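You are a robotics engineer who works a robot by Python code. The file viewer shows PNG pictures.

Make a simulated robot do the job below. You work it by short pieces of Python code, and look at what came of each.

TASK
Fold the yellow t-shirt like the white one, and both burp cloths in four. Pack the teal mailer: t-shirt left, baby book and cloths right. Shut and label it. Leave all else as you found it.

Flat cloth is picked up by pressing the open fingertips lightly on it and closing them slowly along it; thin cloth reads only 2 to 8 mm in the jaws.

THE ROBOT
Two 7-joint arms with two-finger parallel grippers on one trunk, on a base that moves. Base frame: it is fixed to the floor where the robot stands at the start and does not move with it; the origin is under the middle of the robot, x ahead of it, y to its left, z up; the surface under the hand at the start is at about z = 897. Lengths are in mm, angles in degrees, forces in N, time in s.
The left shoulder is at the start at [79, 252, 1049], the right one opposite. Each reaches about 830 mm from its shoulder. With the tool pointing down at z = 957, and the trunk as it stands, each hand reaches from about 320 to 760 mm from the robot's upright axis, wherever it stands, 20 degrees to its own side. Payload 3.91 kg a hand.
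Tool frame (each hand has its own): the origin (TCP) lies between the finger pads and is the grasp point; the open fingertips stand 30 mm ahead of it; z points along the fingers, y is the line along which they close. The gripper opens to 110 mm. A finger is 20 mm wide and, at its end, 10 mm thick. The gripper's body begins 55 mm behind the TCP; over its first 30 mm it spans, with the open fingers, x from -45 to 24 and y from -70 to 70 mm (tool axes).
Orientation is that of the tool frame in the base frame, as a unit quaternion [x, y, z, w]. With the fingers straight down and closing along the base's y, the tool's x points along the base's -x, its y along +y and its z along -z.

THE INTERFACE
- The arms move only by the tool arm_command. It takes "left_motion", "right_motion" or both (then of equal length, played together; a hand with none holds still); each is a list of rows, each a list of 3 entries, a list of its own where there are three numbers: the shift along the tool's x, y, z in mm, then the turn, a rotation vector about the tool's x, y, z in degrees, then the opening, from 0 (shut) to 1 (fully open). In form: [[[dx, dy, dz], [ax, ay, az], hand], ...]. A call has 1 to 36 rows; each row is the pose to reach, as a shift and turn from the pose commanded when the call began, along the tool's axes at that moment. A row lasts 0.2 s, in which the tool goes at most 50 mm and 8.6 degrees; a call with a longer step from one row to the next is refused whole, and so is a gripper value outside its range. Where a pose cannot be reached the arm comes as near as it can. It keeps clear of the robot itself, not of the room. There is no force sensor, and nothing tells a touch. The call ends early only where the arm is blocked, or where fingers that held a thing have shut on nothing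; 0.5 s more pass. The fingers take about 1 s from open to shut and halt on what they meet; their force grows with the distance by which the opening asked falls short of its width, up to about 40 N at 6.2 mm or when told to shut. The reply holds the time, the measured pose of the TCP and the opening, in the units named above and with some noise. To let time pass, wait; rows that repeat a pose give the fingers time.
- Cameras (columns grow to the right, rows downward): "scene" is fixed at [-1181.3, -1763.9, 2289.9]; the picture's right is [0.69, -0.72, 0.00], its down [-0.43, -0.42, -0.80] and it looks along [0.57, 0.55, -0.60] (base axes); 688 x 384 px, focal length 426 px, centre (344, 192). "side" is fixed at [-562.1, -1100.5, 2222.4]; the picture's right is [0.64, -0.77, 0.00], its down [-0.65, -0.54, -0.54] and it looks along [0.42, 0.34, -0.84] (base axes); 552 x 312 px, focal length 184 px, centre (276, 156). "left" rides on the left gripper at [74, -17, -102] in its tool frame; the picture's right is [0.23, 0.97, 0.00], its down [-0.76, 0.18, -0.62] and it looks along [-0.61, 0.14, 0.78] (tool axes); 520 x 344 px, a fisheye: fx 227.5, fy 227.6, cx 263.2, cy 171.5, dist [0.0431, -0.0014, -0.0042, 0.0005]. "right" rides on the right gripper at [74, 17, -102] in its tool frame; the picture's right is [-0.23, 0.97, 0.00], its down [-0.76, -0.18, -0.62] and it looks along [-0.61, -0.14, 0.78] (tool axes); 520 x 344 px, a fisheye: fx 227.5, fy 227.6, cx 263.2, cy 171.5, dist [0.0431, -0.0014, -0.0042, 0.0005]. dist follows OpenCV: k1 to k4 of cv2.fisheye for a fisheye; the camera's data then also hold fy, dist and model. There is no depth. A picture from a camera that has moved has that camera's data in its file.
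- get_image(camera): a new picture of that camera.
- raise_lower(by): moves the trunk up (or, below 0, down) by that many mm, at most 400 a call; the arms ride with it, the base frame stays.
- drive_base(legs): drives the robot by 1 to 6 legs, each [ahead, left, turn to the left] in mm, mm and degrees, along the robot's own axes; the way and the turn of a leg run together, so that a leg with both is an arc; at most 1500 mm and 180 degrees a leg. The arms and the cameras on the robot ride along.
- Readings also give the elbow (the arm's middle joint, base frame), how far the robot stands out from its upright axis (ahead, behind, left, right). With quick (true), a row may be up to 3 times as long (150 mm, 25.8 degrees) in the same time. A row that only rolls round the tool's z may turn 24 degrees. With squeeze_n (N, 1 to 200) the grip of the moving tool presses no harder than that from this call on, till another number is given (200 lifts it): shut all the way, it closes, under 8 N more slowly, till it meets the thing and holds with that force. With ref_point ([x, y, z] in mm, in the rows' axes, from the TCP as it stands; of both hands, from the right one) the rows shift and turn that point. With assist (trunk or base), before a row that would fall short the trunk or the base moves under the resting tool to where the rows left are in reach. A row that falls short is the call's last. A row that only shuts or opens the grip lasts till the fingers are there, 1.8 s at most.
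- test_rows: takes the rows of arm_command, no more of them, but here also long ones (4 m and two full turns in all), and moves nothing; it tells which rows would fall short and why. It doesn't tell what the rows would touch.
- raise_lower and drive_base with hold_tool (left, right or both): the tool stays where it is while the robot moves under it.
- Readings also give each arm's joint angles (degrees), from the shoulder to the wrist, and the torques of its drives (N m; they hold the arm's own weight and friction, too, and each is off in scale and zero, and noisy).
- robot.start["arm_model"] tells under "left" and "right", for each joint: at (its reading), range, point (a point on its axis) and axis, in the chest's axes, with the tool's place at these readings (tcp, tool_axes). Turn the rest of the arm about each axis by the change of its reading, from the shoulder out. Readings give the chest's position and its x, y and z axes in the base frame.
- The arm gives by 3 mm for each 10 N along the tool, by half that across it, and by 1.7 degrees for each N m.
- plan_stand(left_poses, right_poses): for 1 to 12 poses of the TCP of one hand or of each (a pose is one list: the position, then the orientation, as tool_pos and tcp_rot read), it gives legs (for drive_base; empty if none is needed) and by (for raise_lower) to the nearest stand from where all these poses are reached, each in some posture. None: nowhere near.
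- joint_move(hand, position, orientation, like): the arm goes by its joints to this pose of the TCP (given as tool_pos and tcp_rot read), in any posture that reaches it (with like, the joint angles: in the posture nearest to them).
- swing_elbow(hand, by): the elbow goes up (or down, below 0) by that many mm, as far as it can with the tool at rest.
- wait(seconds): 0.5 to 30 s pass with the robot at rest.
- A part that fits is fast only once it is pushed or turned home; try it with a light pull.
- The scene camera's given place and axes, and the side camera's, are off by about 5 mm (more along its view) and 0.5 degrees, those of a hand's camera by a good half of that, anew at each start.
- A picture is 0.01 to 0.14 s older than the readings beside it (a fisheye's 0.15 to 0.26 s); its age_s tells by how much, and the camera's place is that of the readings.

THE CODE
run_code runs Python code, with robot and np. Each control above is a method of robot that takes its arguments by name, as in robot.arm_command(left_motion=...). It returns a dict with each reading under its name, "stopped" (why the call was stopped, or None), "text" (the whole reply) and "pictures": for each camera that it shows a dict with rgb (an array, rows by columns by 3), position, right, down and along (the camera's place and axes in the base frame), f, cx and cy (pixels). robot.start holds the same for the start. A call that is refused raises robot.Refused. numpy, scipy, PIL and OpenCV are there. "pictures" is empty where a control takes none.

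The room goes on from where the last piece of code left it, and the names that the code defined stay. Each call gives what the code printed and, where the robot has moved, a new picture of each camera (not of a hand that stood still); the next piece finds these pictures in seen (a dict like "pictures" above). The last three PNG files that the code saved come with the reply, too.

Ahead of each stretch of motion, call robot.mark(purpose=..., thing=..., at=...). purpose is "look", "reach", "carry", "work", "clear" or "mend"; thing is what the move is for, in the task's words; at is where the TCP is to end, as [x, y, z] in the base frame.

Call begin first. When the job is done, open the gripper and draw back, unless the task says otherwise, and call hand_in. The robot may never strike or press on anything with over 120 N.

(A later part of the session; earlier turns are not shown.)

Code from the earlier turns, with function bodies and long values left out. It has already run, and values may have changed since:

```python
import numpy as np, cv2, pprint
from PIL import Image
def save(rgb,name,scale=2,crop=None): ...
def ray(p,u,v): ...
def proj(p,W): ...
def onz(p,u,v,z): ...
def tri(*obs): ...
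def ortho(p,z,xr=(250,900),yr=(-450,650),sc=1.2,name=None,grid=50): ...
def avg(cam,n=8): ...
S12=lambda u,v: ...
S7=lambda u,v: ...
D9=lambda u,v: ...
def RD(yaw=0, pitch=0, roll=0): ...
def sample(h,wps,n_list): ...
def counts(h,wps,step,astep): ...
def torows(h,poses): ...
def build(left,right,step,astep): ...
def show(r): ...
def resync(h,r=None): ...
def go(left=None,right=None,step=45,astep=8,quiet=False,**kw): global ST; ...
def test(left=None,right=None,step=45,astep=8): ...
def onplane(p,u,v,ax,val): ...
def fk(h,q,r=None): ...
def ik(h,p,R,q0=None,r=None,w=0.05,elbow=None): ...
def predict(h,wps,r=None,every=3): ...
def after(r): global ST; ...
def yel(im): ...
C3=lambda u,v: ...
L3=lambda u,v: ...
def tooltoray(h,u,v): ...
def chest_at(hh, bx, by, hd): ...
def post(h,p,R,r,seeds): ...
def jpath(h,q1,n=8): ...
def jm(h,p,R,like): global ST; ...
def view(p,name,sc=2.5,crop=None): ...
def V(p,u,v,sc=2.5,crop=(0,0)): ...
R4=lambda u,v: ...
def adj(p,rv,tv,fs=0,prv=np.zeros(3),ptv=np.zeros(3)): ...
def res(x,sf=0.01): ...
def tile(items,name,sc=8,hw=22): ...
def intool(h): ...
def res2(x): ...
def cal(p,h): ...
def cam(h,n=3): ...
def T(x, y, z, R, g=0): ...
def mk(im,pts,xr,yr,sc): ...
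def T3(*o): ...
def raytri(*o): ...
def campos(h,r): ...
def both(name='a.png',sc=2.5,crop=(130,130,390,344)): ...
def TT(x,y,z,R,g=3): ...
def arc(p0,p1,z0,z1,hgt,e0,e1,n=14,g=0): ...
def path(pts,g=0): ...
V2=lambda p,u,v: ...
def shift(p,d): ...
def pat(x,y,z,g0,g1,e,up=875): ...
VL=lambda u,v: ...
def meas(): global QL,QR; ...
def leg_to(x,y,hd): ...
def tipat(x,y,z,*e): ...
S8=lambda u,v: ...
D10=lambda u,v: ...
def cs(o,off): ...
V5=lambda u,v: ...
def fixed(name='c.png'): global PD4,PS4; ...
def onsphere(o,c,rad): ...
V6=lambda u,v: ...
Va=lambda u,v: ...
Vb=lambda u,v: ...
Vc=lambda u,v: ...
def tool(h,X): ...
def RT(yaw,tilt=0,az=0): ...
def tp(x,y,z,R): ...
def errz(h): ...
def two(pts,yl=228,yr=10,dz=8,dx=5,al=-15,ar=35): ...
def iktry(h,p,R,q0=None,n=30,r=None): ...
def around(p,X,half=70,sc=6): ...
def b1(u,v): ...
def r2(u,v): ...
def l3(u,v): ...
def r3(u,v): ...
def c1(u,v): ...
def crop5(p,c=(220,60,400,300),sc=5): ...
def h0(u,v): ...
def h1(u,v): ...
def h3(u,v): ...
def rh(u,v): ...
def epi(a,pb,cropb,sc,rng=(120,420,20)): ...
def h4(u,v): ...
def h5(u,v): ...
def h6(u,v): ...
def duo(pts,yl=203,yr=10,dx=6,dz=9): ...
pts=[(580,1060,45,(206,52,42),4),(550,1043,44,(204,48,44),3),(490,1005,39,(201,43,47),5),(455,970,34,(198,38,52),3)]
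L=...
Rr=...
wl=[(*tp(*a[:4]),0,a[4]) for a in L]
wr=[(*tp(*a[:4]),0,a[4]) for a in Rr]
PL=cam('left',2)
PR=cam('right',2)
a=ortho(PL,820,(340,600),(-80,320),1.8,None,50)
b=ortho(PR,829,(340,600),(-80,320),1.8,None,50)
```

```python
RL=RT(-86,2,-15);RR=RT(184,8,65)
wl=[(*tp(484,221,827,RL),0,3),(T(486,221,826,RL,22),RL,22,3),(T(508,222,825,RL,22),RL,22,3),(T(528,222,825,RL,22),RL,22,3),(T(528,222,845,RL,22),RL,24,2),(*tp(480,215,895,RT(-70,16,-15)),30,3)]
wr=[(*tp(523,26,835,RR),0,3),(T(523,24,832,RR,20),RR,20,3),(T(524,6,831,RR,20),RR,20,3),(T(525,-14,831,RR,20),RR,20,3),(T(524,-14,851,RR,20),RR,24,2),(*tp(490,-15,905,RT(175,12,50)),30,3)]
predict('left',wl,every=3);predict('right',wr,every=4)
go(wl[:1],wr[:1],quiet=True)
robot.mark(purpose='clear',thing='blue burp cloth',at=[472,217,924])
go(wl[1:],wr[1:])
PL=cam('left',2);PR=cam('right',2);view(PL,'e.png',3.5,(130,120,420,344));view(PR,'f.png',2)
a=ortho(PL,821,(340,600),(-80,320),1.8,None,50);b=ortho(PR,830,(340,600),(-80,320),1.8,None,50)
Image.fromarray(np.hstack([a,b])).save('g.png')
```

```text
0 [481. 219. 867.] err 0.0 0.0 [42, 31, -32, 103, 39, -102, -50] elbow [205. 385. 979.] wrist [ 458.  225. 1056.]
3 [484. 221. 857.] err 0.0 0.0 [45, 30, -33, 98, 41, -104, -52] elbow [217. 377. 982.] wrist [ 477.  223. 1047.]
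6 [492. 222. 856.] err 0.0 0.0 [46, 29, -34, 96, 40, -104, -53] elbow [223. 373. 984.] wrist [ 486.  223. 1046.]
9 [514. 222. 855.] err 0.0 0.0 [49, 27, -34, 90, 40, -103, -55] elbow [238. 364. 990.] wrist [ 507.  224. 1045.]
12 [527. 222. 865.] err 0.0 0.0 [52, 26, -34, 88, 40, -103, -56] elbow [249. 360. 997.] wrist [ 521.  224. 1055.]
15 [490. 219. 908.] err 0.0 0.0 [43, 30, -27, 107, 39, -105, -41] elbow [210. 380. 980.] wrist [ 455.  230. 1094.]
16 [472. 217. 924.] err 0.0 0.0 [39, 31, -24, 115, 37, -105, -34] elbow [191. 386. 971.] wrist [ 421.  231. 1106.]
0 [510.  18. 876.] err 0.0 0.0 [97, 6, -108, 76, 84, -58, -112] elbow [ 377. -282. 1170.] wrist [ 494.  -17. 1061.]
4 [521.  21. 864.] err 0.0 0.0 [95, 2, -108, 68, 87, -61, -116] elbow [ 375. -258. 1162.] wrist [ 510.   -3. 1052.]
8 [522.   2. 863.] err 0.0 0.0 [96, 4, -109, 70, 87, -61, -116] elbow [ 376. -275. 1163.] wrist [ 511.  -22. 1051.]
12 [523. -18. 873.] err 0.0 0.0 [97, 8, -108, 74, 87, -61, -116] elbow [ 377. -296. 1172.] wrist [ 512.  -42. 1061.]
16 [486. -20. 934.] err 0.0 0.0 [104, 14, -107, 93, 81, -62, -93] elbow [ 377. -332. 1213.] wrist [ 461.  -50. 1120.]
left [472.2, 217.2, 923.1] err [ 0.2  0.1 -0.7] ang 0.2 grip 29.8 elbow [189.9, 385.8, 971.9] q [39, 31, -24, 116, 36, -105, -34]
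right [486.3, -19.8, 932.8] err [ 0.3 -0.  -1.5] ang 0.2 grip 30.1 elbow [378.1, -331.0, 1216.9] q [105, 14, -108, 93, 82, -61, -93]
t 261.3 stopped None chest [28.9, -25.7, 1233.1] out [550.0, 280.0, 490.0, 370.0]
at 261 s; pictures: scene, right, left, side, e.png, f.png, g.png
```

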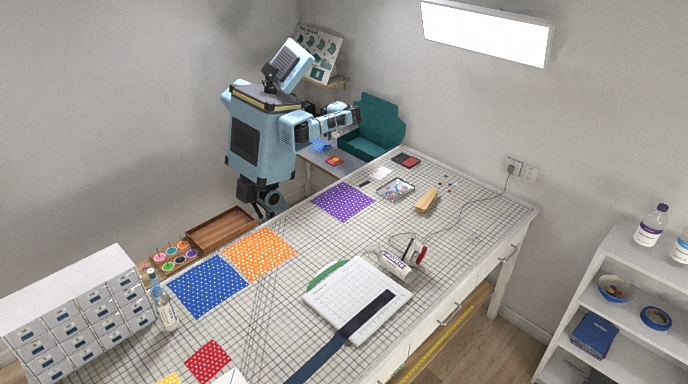

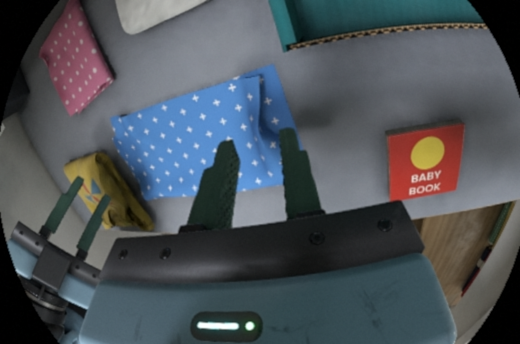

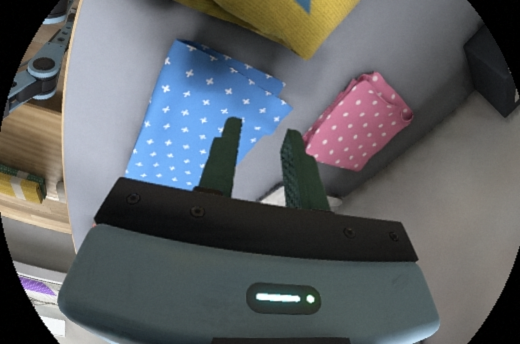

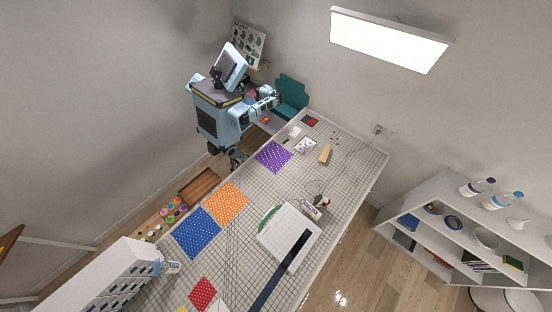

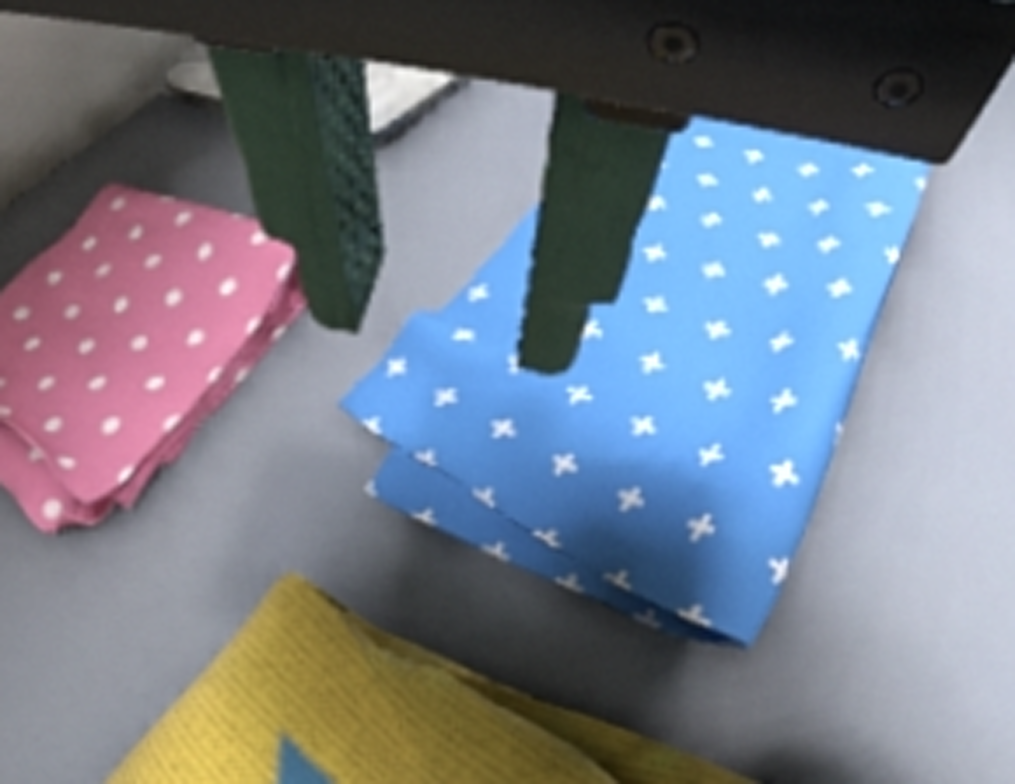

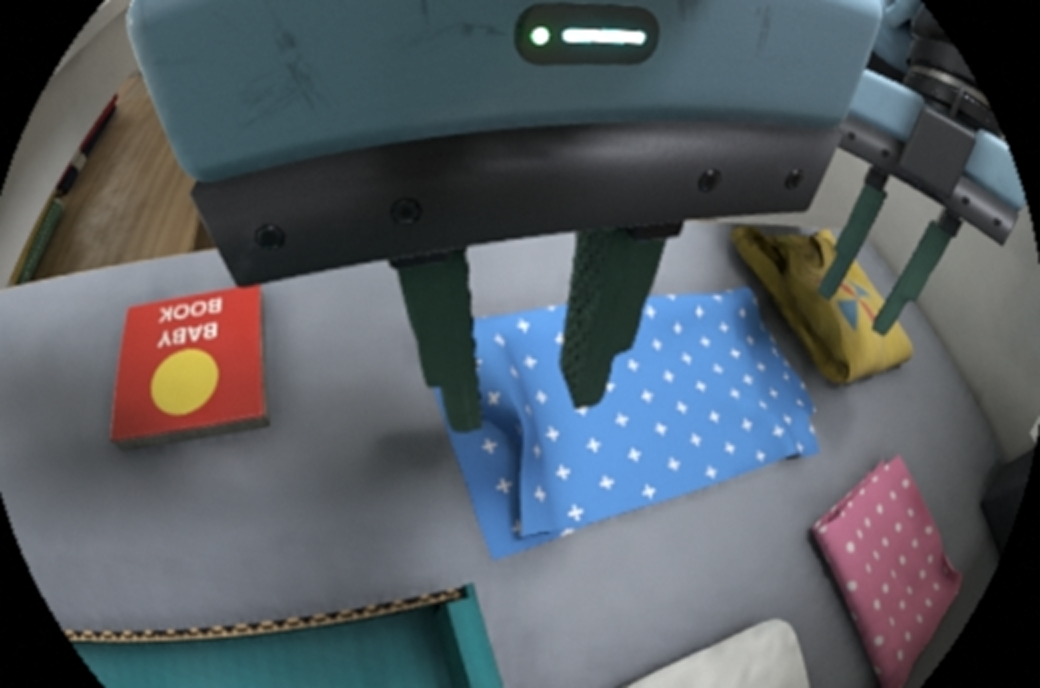

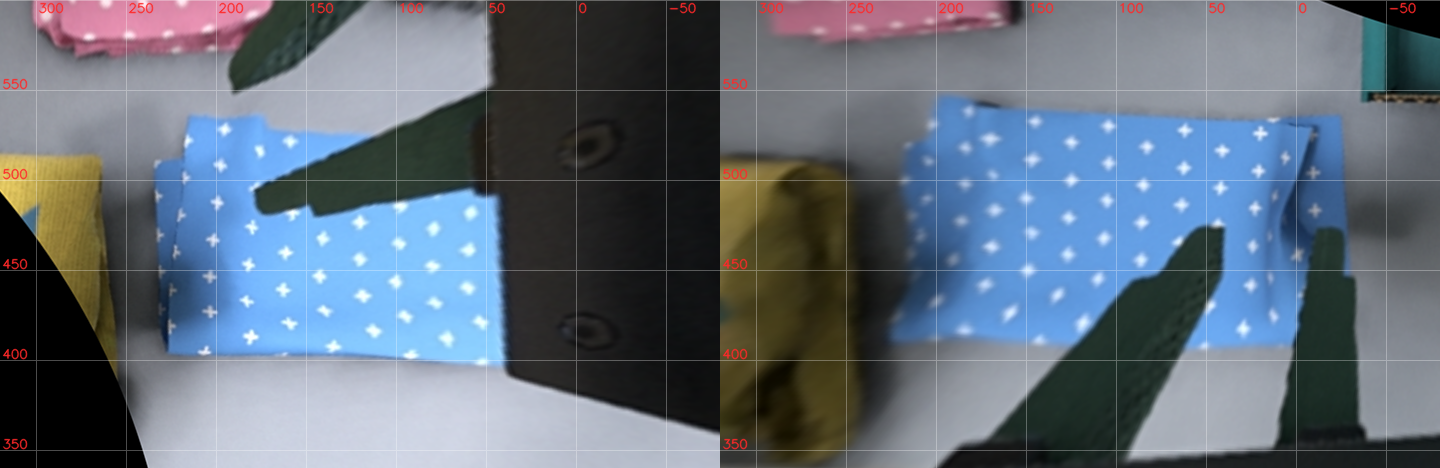

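```python
PR=cam('right',4);view(PR,'f.png',7,(200,140,330,290))
```

```text
at 261 s; pictures: f.png
```

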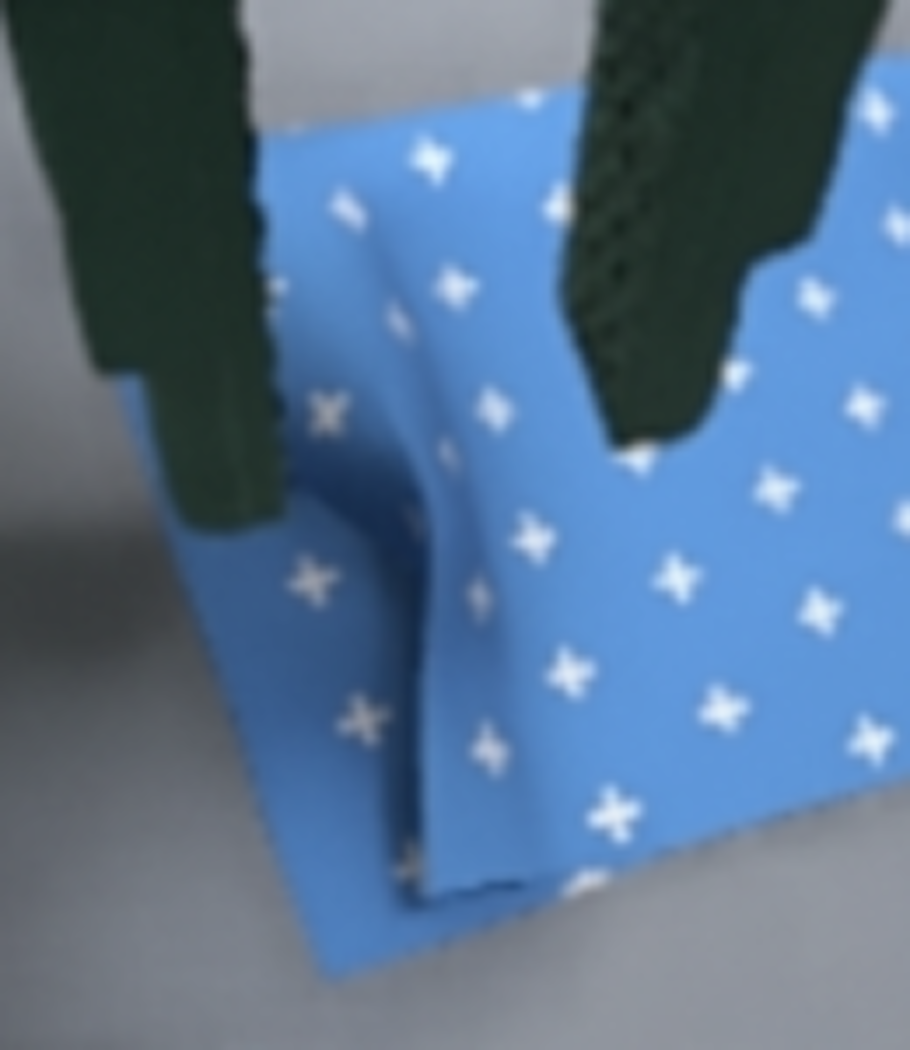

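```python
Rp=RT(1,7,1)
wl=[(*tp(468,213,875,RT(-25,14,-5)),44),(*tp(468,213,850,Rp),44)]
wr=[(*tp(480,-120,945,RT(140,16,35)),30),(*tp(470,-290,960,RT(90,20,10)),30)]
fold=[(*tp(468,213,820,Rp),0),(*tp(469,175,875,RT(1,12,20)),0),(*tp(470,130,900,RT(1,20,40)),0),(*tp(471,85,895,RT(1,28,52)),0),(*tp(472,50,868,RT(1,33,58)),0),(*tp(473,25,838,RT(1,35,60)),0)]
predict('left',wl+fold,every=2);predict('right',wr,every=4);test(wl+fold)
```

```text
0 [470. 217. 921.] err 0.0 0.0 [38, 29, -23, 116, 34, -106, -28] elbow [188. 378. 965.] wrist [ 420.  228. 1103.]
2 [466. 215. 914.] err 0.0 0.0 [36, 26, -20, 116, 30, -108, -16] elbow [182. 361. 953.] wrist [ 417.  224. 1097.]
4 [463. 214. 907.] err 0.0 0.0 [34, 22, -18, 116, 25, -111, -5] elbow [175. 342. 941.] wrist [ 416.  220. 1091.]
6 [462. 213. 898.] err 0.0 0.0 [33, 18, -16, 114, 21, -113, 5] elbow [174. 322. 933.] wrist [ 421.  215. 1084.]
8 [463. 213. 886.] err 0.0 0.0 [34, 17, -16, 110, 21, -114, 17] elbow [179. 316. 934.] wrist [ 434.  213. 1074.]
10 [464. 213. 850.] err 0.0 0.0 [33, 18, -18, 105, 21, -109, 24] elbow [172. 319. 932.] wrist [ 441.  212. 1038.]
12 [463. 173. 904.] err 0.0 0.0 [41, 22, -32, 112, 25, -114, 39] elbow [211. 337. 958.] wrist [ 426.  159. 1090.]
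14 [462. 123. 928.] err 0.0 0.0 [61, 26, -60, 112, 34, -114, 62] elbow [ 283.  349. 1024.] wrist [ 412.   82. 1107.]
16 [462.  74. 921.] err 0.0 0.0 [76, 18, -81, 103, 41, -114, 76] elbow [ 334.  303. 1073.] wrist [ 407.    4. 1089.]
18 [463.  36. 893.] err 0.0 0.0 [77, 9, -87, 92, 40, -114, 79] elbow [ 343.  249. 1072.] wrist [ 408.  -52. 1052.]
19 [464.  10. 863.] err 0.0 0.0 [75, 3, -90, 83, 38, -112, 79] elbow [ 337.  213. 1061.] wrist [ 410.  -84. 1018.]
0 [483. -41. 942.] err 0.0 0.0 [106, 18, -108, 98, 80, -61, -85] elbow [ 374. -354. 1224.] wrist [ 455.  -72. 1127.]
4 [ 473. -125.  974.] err 0.0 0.0 [109, 34, -108, 112, 75, -63, -57] elbow [ 341. -438. 1240.] wrist [ 430. -155. 1156.]
8 [ 466. -220.  982.] err 0.0 0.0 [109, 50, -108, 121, 69, -65, -35] elbow [ 284. -514. 1238.] wrist [ 409. -242. 1162.]
11 [ 460. -292.  988.] err 0.0 0.0 [110, 61, -107, 124, 67, -66, -22] elbow [ 233. -556. 1235.] wrist [ 396. -303. 1167.]
20 rows: left hand would fall short: row 17, 18, 19, 20 (row 17: the arm would meet the other arm; short by 3.0 mm and 1.0 degrees; the last pose is in reach with the trunk moved by -200.0 mm; with assist the robot looks for a place from which the rows are in reach)
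at 261 s; pictures: scene, side
```

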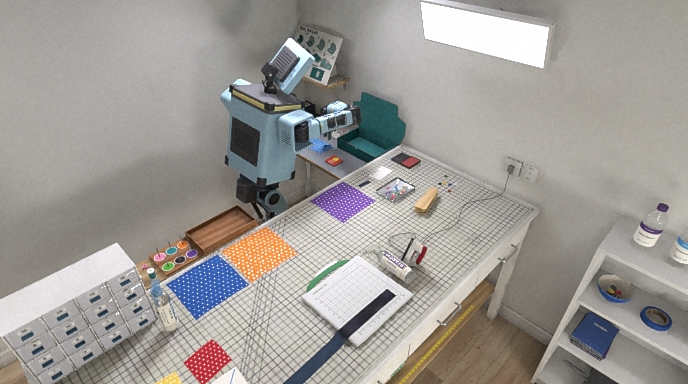

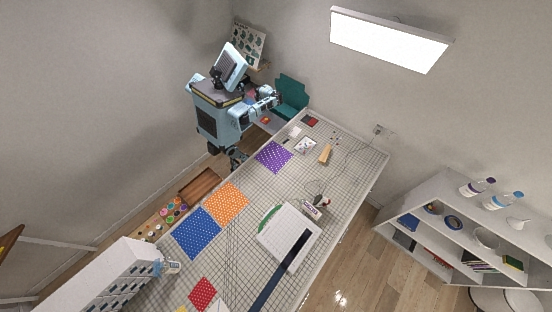

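```python
robot.mark(purpose='reach',thing='blue burp cloth',at=[463,212,848])
Rp=RT(1,11,1)
wl=[(*tp(468,213,880,RT(-30,16,-5)),44,6),(*tp(468,213,852,Rp),44,6)]
wr=[(*tp(480,-120,945,RT(140,16,35)),30,6),(*tp(470,-290,960,RT(92,20,10)),30,6)]
go(wl,wr)
PL=cam('left',3);view(PL,'e.png',2);ortho(PL,820,(370,570),(-60,290),3,'g.png',50)
```

```text
left [462.2, 212.7, 880.4] err [-0.1 -0.2 -1. ] ang 0.3 grip 43.8 elbow [165.9, 296.0, 924.1] q [31, 13, -13, 111, 15, -113, 19]
right [459.5, -291.9, 986.5] err [-0.4 -0.1 -1.7] ang 0.3 grip 30.1 elbow [233.0, -556.1, 1235.2] q [110, 61, -108, 124, 67, -66, -23]
t 264.2 stopped None chest [28.3, -26.0, 1233.3] out [480.0, 280.0, 380.0, 600.0]
at 264 s; pictures: scene, right, left, side, e.png, g.png
```

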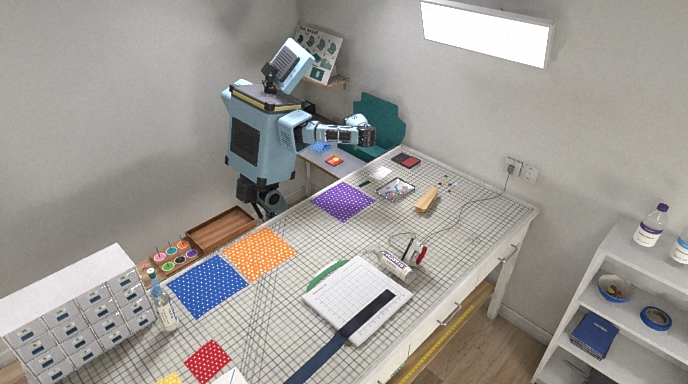

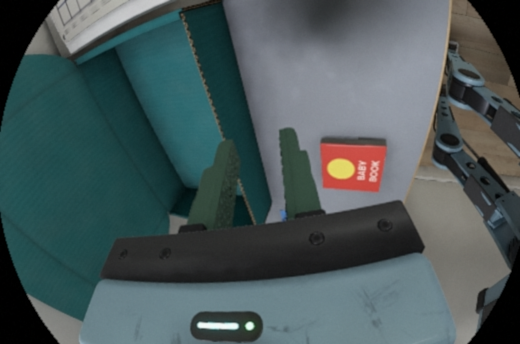

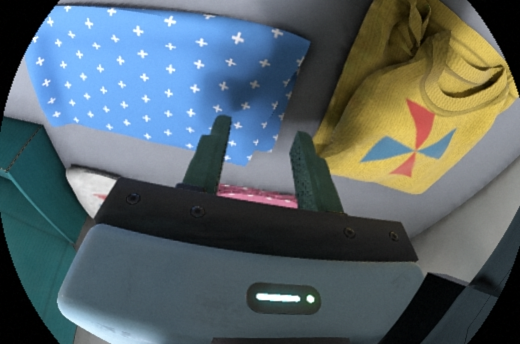

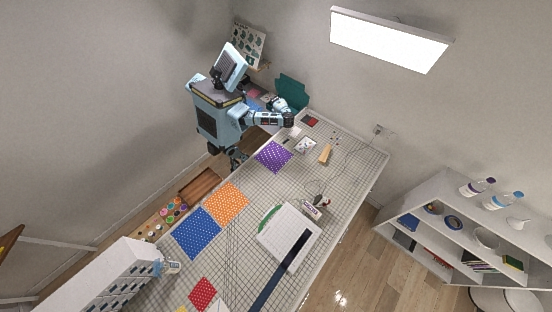

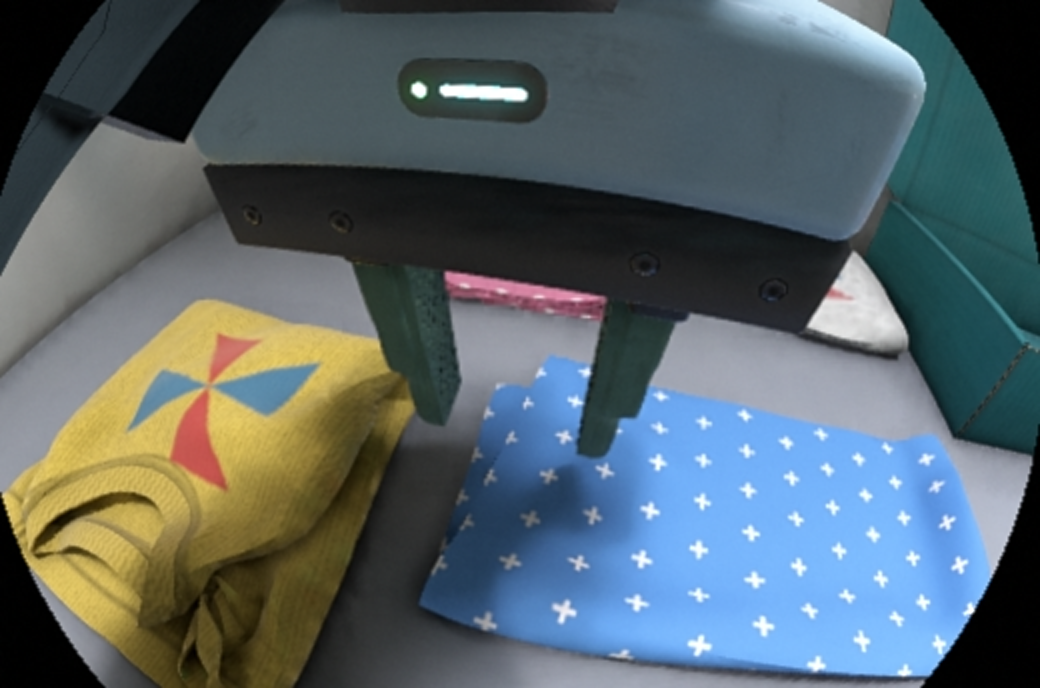

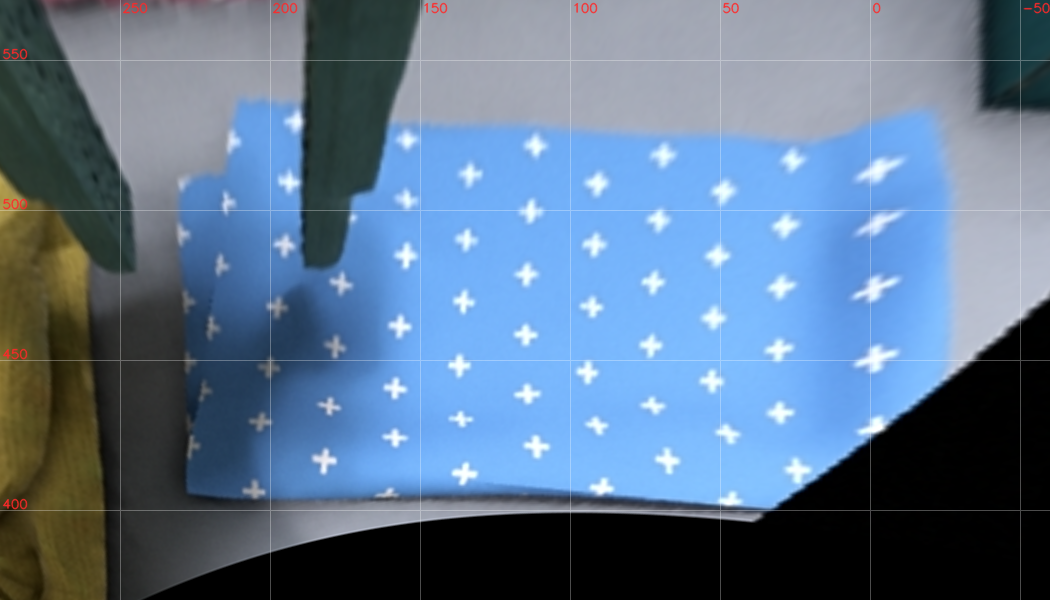

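```python
Rp=RT(1,9,1)
go([(T(470,209,828,Rp,42),Rp,42,2),(T(470,209,815.5,Rp,42),Rp,42,2)],quiet=True)
print(errz('left'))
PL=cam('left',2);view(PL,'e.png',5,(170,150,370,300))
```

```text
3.7832223642635654
at 266 s; pictures: scene, left, side, e.png
```

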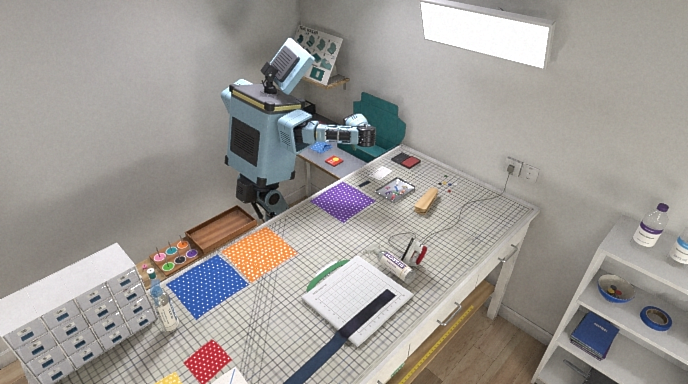

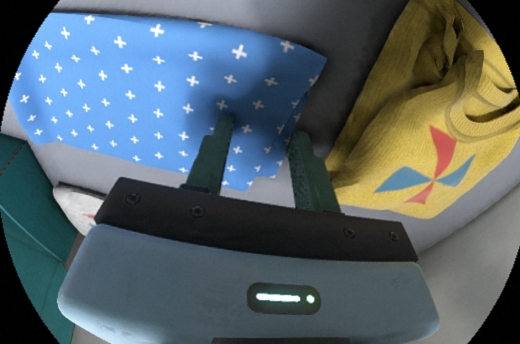

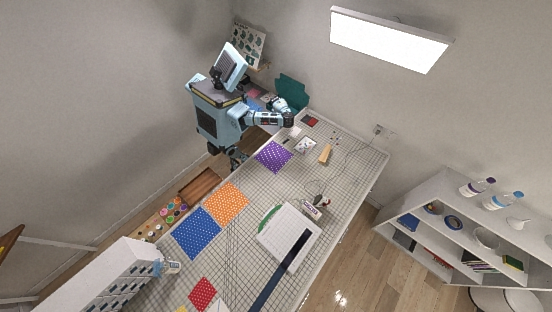

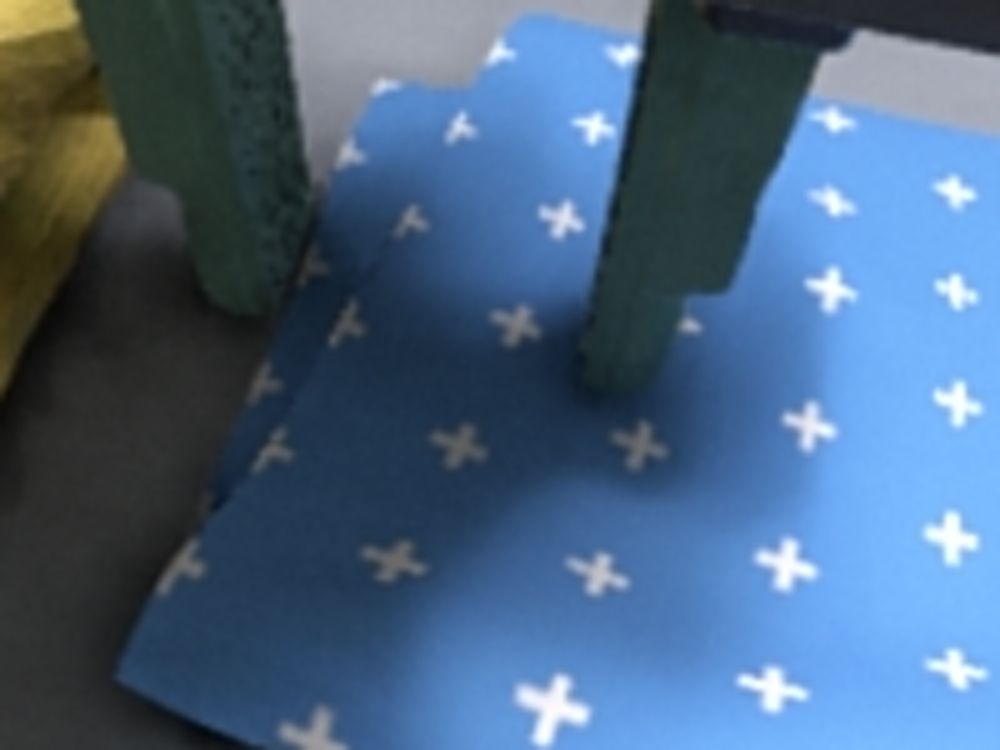

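```python
robot.mark(purpose='work',thing='blue burp cloth',at=[464,10,863])
Rp=RT(1,9,-10)
p=T(470,209,815.8,Rp,0)
go([(T(470,209,815,Rp,42),Rp,40,1),(p,Rp,0,9),(p,Rp,0,1)])
PL=cam('left',2);view(PL,'e.png',4,(130,130,390,320))
```

```text
left [465.9, 209.1, 850.4] err [ 0.5 -0.7  3.5] ang 0.5 grip 4.1 elbow [161.1, 292.1, 921.0] q [30, 13, -13, 106, 16, -108, 18]
right [458.8, -292.2, 987.3] err [-1.1 -0.4 -0.9] ang 0.2 grip 30.1 elbow [232.9, -555.9, 1235.2] q [110, 61, -108, 124, 67, -66, -24]
t 268.3 stopped None chest [27.7, -26.3, 1233.2] out [480.0, 280.0, 380.0, 600.0]
at 268 s; pictures: scene, left, side, e.png
```

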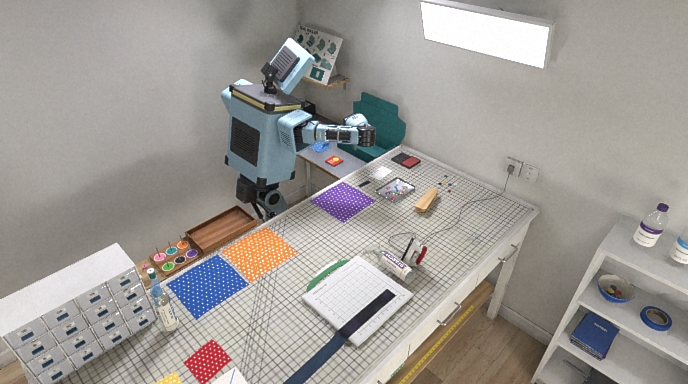

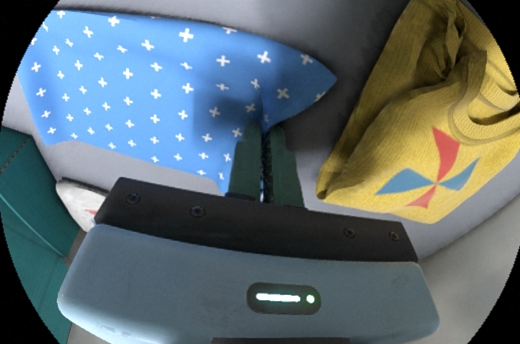

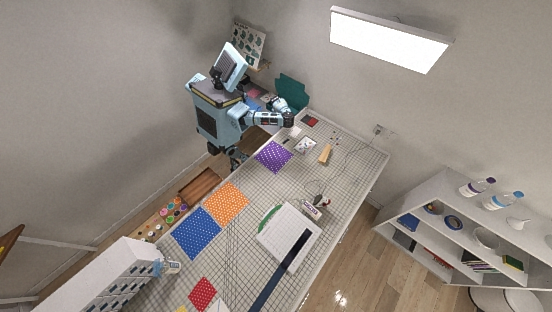

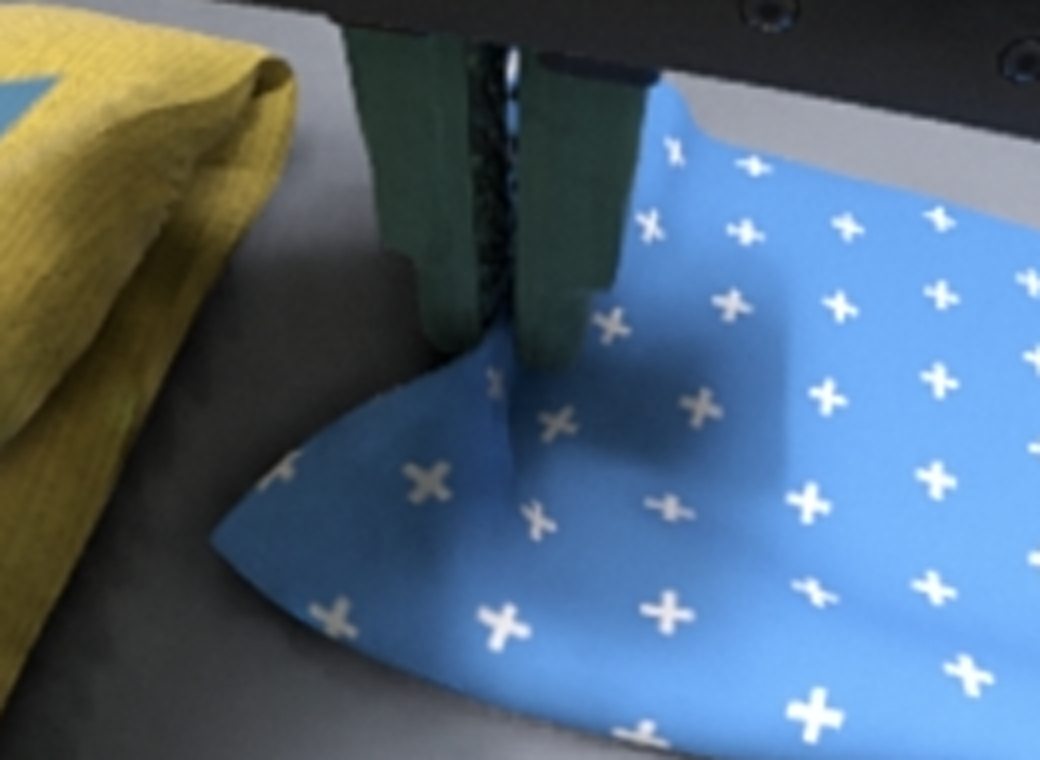

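```python
w=[(*tp(470,203,840,RT(1,11,5)),0,2),(*tp(470,178,872,RT(1,16,18)),0,2),(*tp(470,135,897,RT(1,24,35)),0,3),(*tp(470,92,893,RT(1,31,48)),0,3)]
predict('left',w,every=2);test(w)
go(w)
PL=cam('left',2);view(PL,'e.png',2);ortho(PL,820,(370,570),(-60,290),3,'g.png',50)
```

```text
0 [465. 206. 858.] err 0.0 0.0 [30, 13, -14, 108, 15, -109, 19] elbow [162. 292. 922.] wrist [ 432.  207. 1045.]
2 [463. 189. 885.] err 0.0 0.0 [32, 12, -18, 112, 10, -113, 22] elbow [170. 284. 923.] wrist [ 420.  179. 1070.]
4 [461. 160. 909.] err 0.1 0.0 [40, 20, -34, 115, 16, -114, 39] elbow [206. 324. 951.] wrist [ 407.  134. 1089.]
6 [460. 128. 924.] err 0.0 0.0 [57, 26, -58, 114, 26, -114, 60] elbow [ 266.  349. 1008.] wrist [ 397.   84. 1098.]
8 [460.  96. 921.] err 0.0 0.0 [70, 23, -75, 109, 33, -114, 72] elbow [ 311.  328. 1051.] wrist [ 395.   33. 1087.]
9 [460.  81. 919.] err 0.0 0.0 [75, 20, -82, 106, 37, -114, 77] elbow [ 329.  309. 1070.] wrist [ 394.    8. 1082.]
10 rows: every row is in reach
left [460.0, 80.0, 917.8] err [ 0.3 -0.5 -0.9] ang 0.2 grip 3.6 elbow [324.8, 307.9, 1061.1] q [73, 19, -80, 106, 35, -115, 76]
right [459.5, -291.8, 987.3] err [-0.4 -0.  -0.9] ang 0.2 grip 30.1 elbow [234.0, -554.9, 1237.9] q [111, 61, -109, 124, 67, -66, -23]
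t 270.8 stopped None chest [28.2, -26.2, 1233.4] out [480.0, 280.0, 390.0, 600.0]
at 271 s; pictures: scene, left, side, e.png, g.png
```

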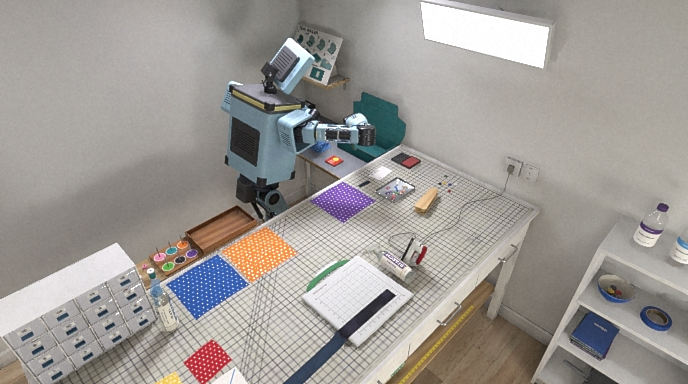

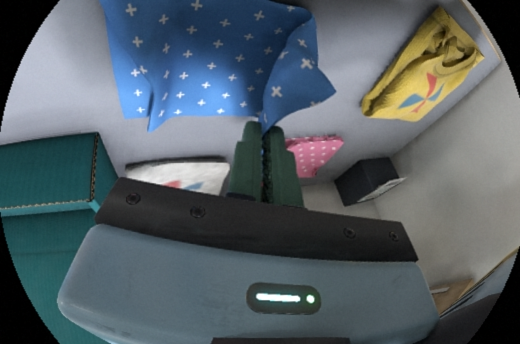

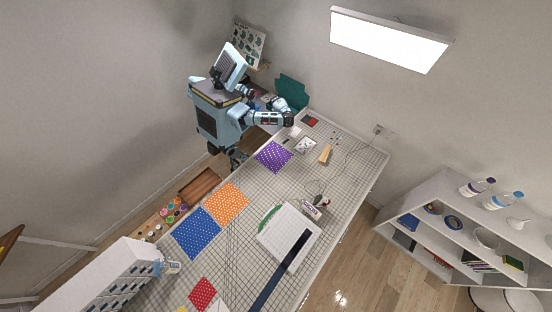

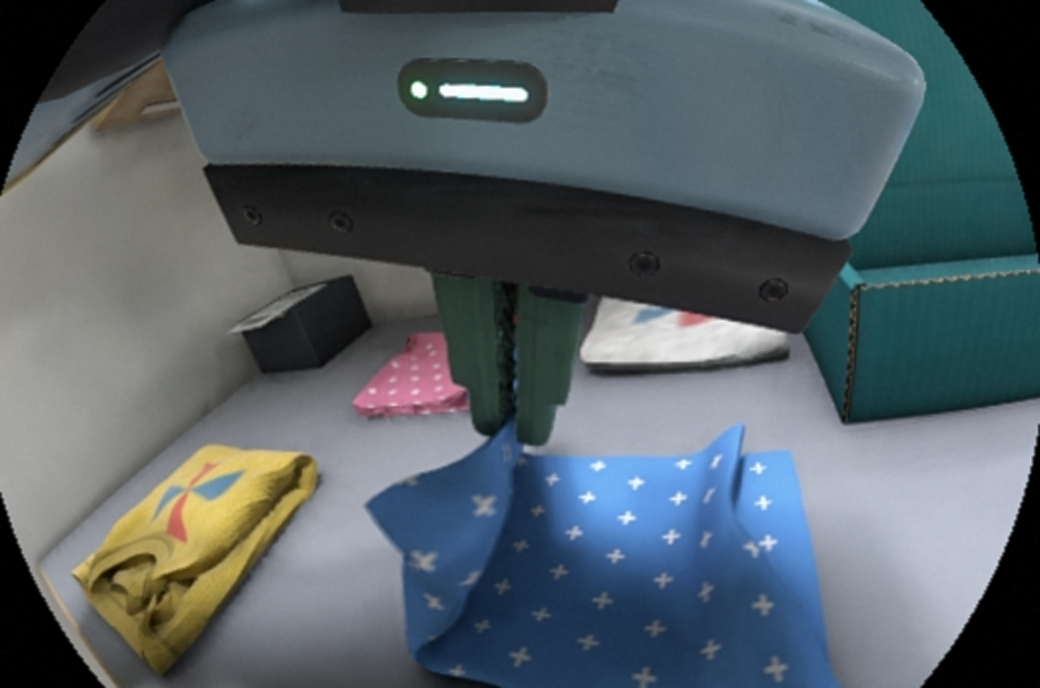

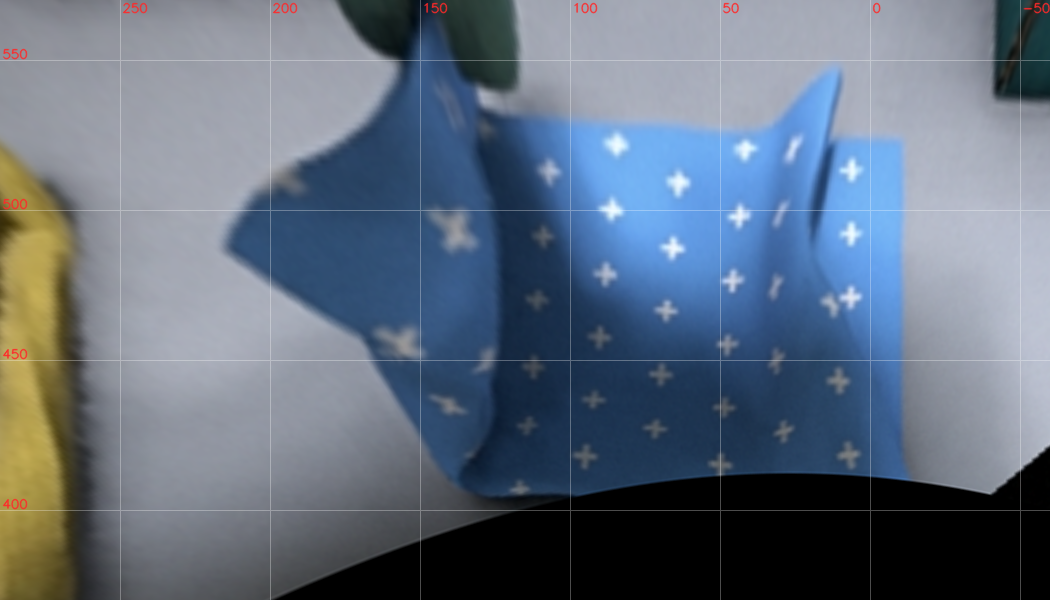

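```python
w=[(*tp(469,58,868,RT(0,35,56)),0,3),(*tp(468,32,838,RT(0,38,60)),0,3)]
test(w);go(w)
PL=cam('left',2);view(PL,'e.png',3.5,(130,110,420,344));ortho(PL,823,(370,570),(-60,200),3.5,'g.png',50)
```

```text
6 rows: every row is in reach
left [459.3, 16.4, 860.7] err [ 0.5  0.4 -0.9] ang 0.4 grip 3.6 elbow [349.8, 210.2, 1088.1] q [81, 2, -100, 83, 45, -109, 84]
right [459.4, -291.7, 987.4] err [-0.5  0.1 -0.8] ang 0.2 grip 30.1 elbow [234.0, -554.9, 1237.9] q [111, 61, -109, 124, 67, -66, -23]
t 272.7 stopped None chest [28.0, -26.1, 1233.7] out [470.0, 280.0, 310.0, 600.0]
at 273 s; pictures: scene, left, side, e.png, g.png
```

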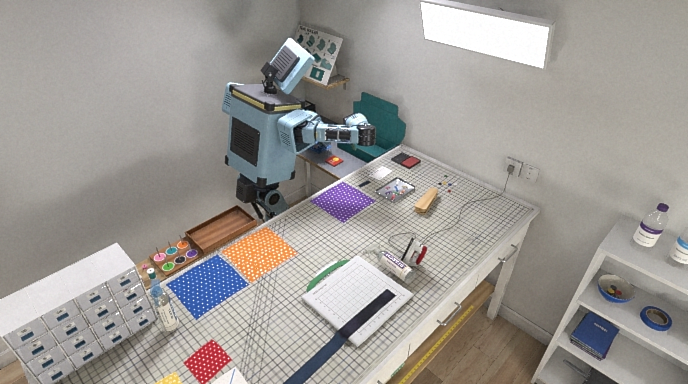

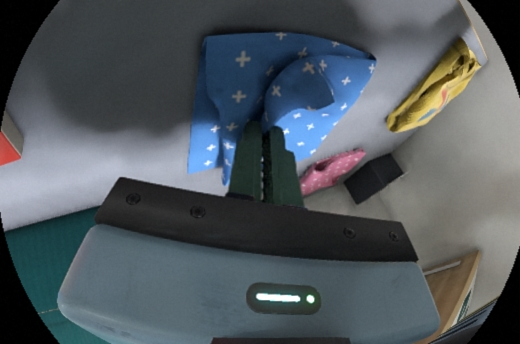

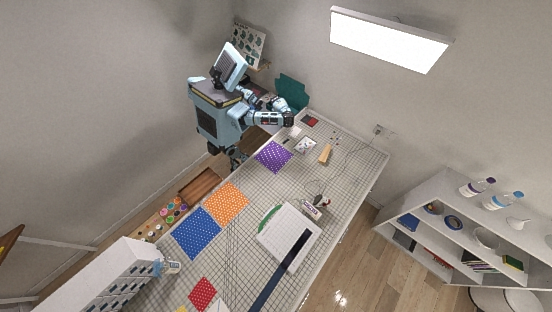

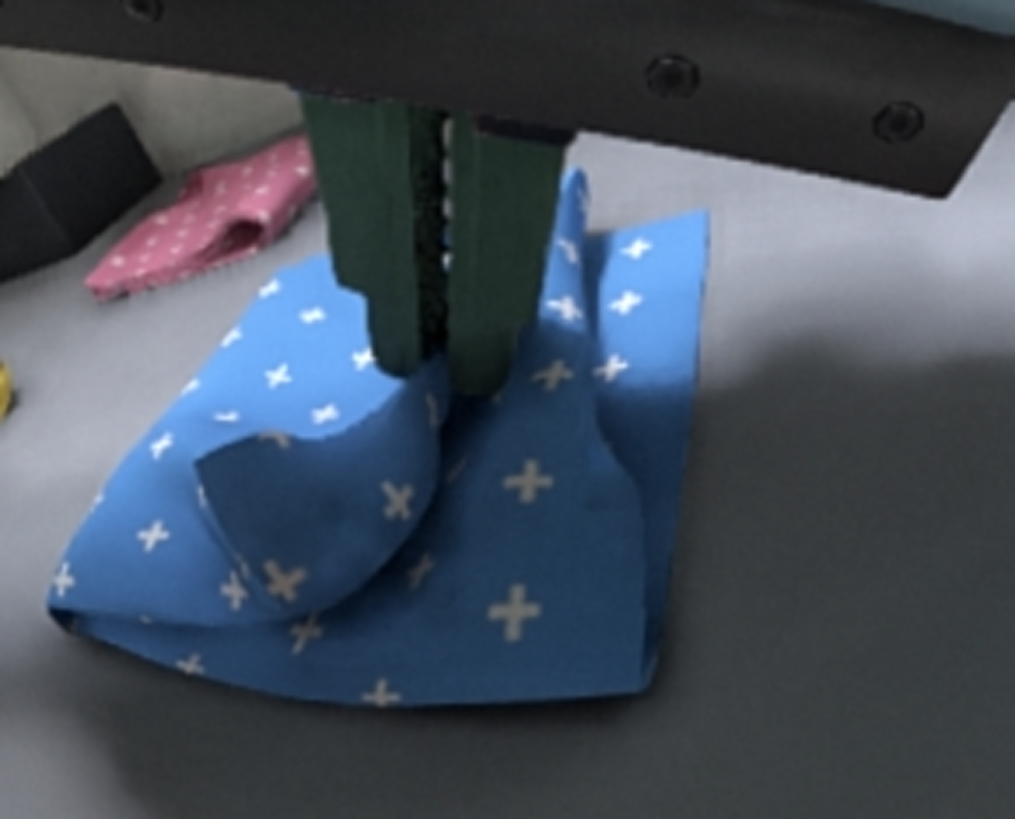

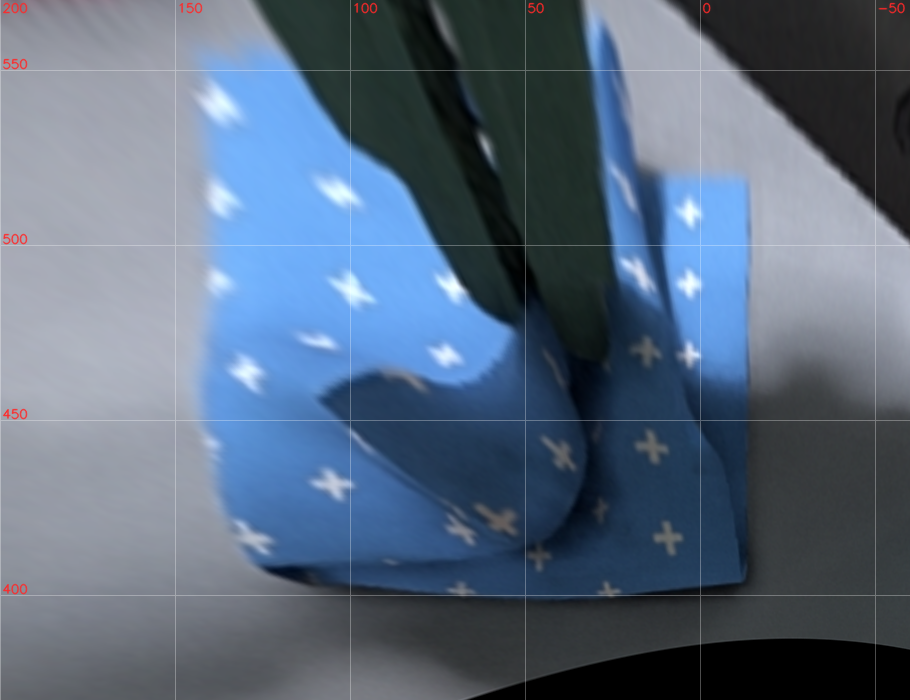

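```python
R1=RT(0,32,55);R2=RT(0,20,40)
go([(*tp(468,24,834,RT(0,37,60)),0,2)],quiet=True)
robot.mark(purpose='clear',thing='blue burp cloth',at=[460,30,905])
w=[(T(468,23,831,R1,14),R1,14,3),(T(467,2,829,R2,16),R2,16,3),(T(466,-20,828,R2,16),R2,16,3),(T(466,-20,852,R2,16),R2,16,2),(*tp(470,35,880,RT(-35,16,-15)),45,4)]
predict('left',w,every=3)
go(w)
PL=cam('left',3);view(PL,'e.png',3.5,(130,110,420,344));ortho(PL,824,(370,570),(-60,200),3.5,'g.png',50)
```

```text
0 [459.   9. 859.] err 0.0 0.0 [83, 2, -101, 84, 49, -106, 86] elbow [ 355.  209. 1097.] wrist [ 402.  -85. 1014.]
3 [459.   5. 862.] err 0.0 0.0 [83, 6, -98, 89, 49, -100, 86] elbow [ 355.  233. 1097.] wrist [ 404.  -64. 1030.]
6 [459. -12. 861.] err 0.0 0.0 [81, 8, -95, 90, 50, -94, 85] elbow [ 353.  245. 1092.] wrist [ 409.  -54. 1040.]
9 [458. -27. 872.] err 0.0 0.0 [82, 6, -94, 89, 51, -95, 85] elbow [ 355.  232. 1096.] wrist [ 408.  -68. 1051.]
12 [460.  -1. 894.] err 0.0 0.0 [85, 15, -94, 99, 53, -90, 73] elbow [ 357.  281. 1114.] wrist [ 405.  -21. 1075.]
15 [462.  37. 909.] err 0.0 0.0 [88, 27, -94, 108, 56, -78, 50] elbow [ 344.  349. 1132.] wrist [ 411.   51. 1091.]
left [461.8, 36.9, 907.9] err [-0.2 -0.2 -0.9] ang 0.2 grip 44.7 elbow [342.0, 349.0, 1129.9] q [87, 27, -93, 108, 56, -78, 49]
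right [459.3, -291.6, 987.1] err [-0.6  0.2 -1.1] ang 0.2 grip 30.1 elbow [234.0, -554.9, 1237.9] q [111, 61, -109, 124, 67, -66, -23]
t 277.6 stopped None chest [27.9, -25.7, 1233.5] out [480.0, 280.0, 430.0, 600.0]
at 278 s; pictures: scene, left, side, e.png, g.png
```

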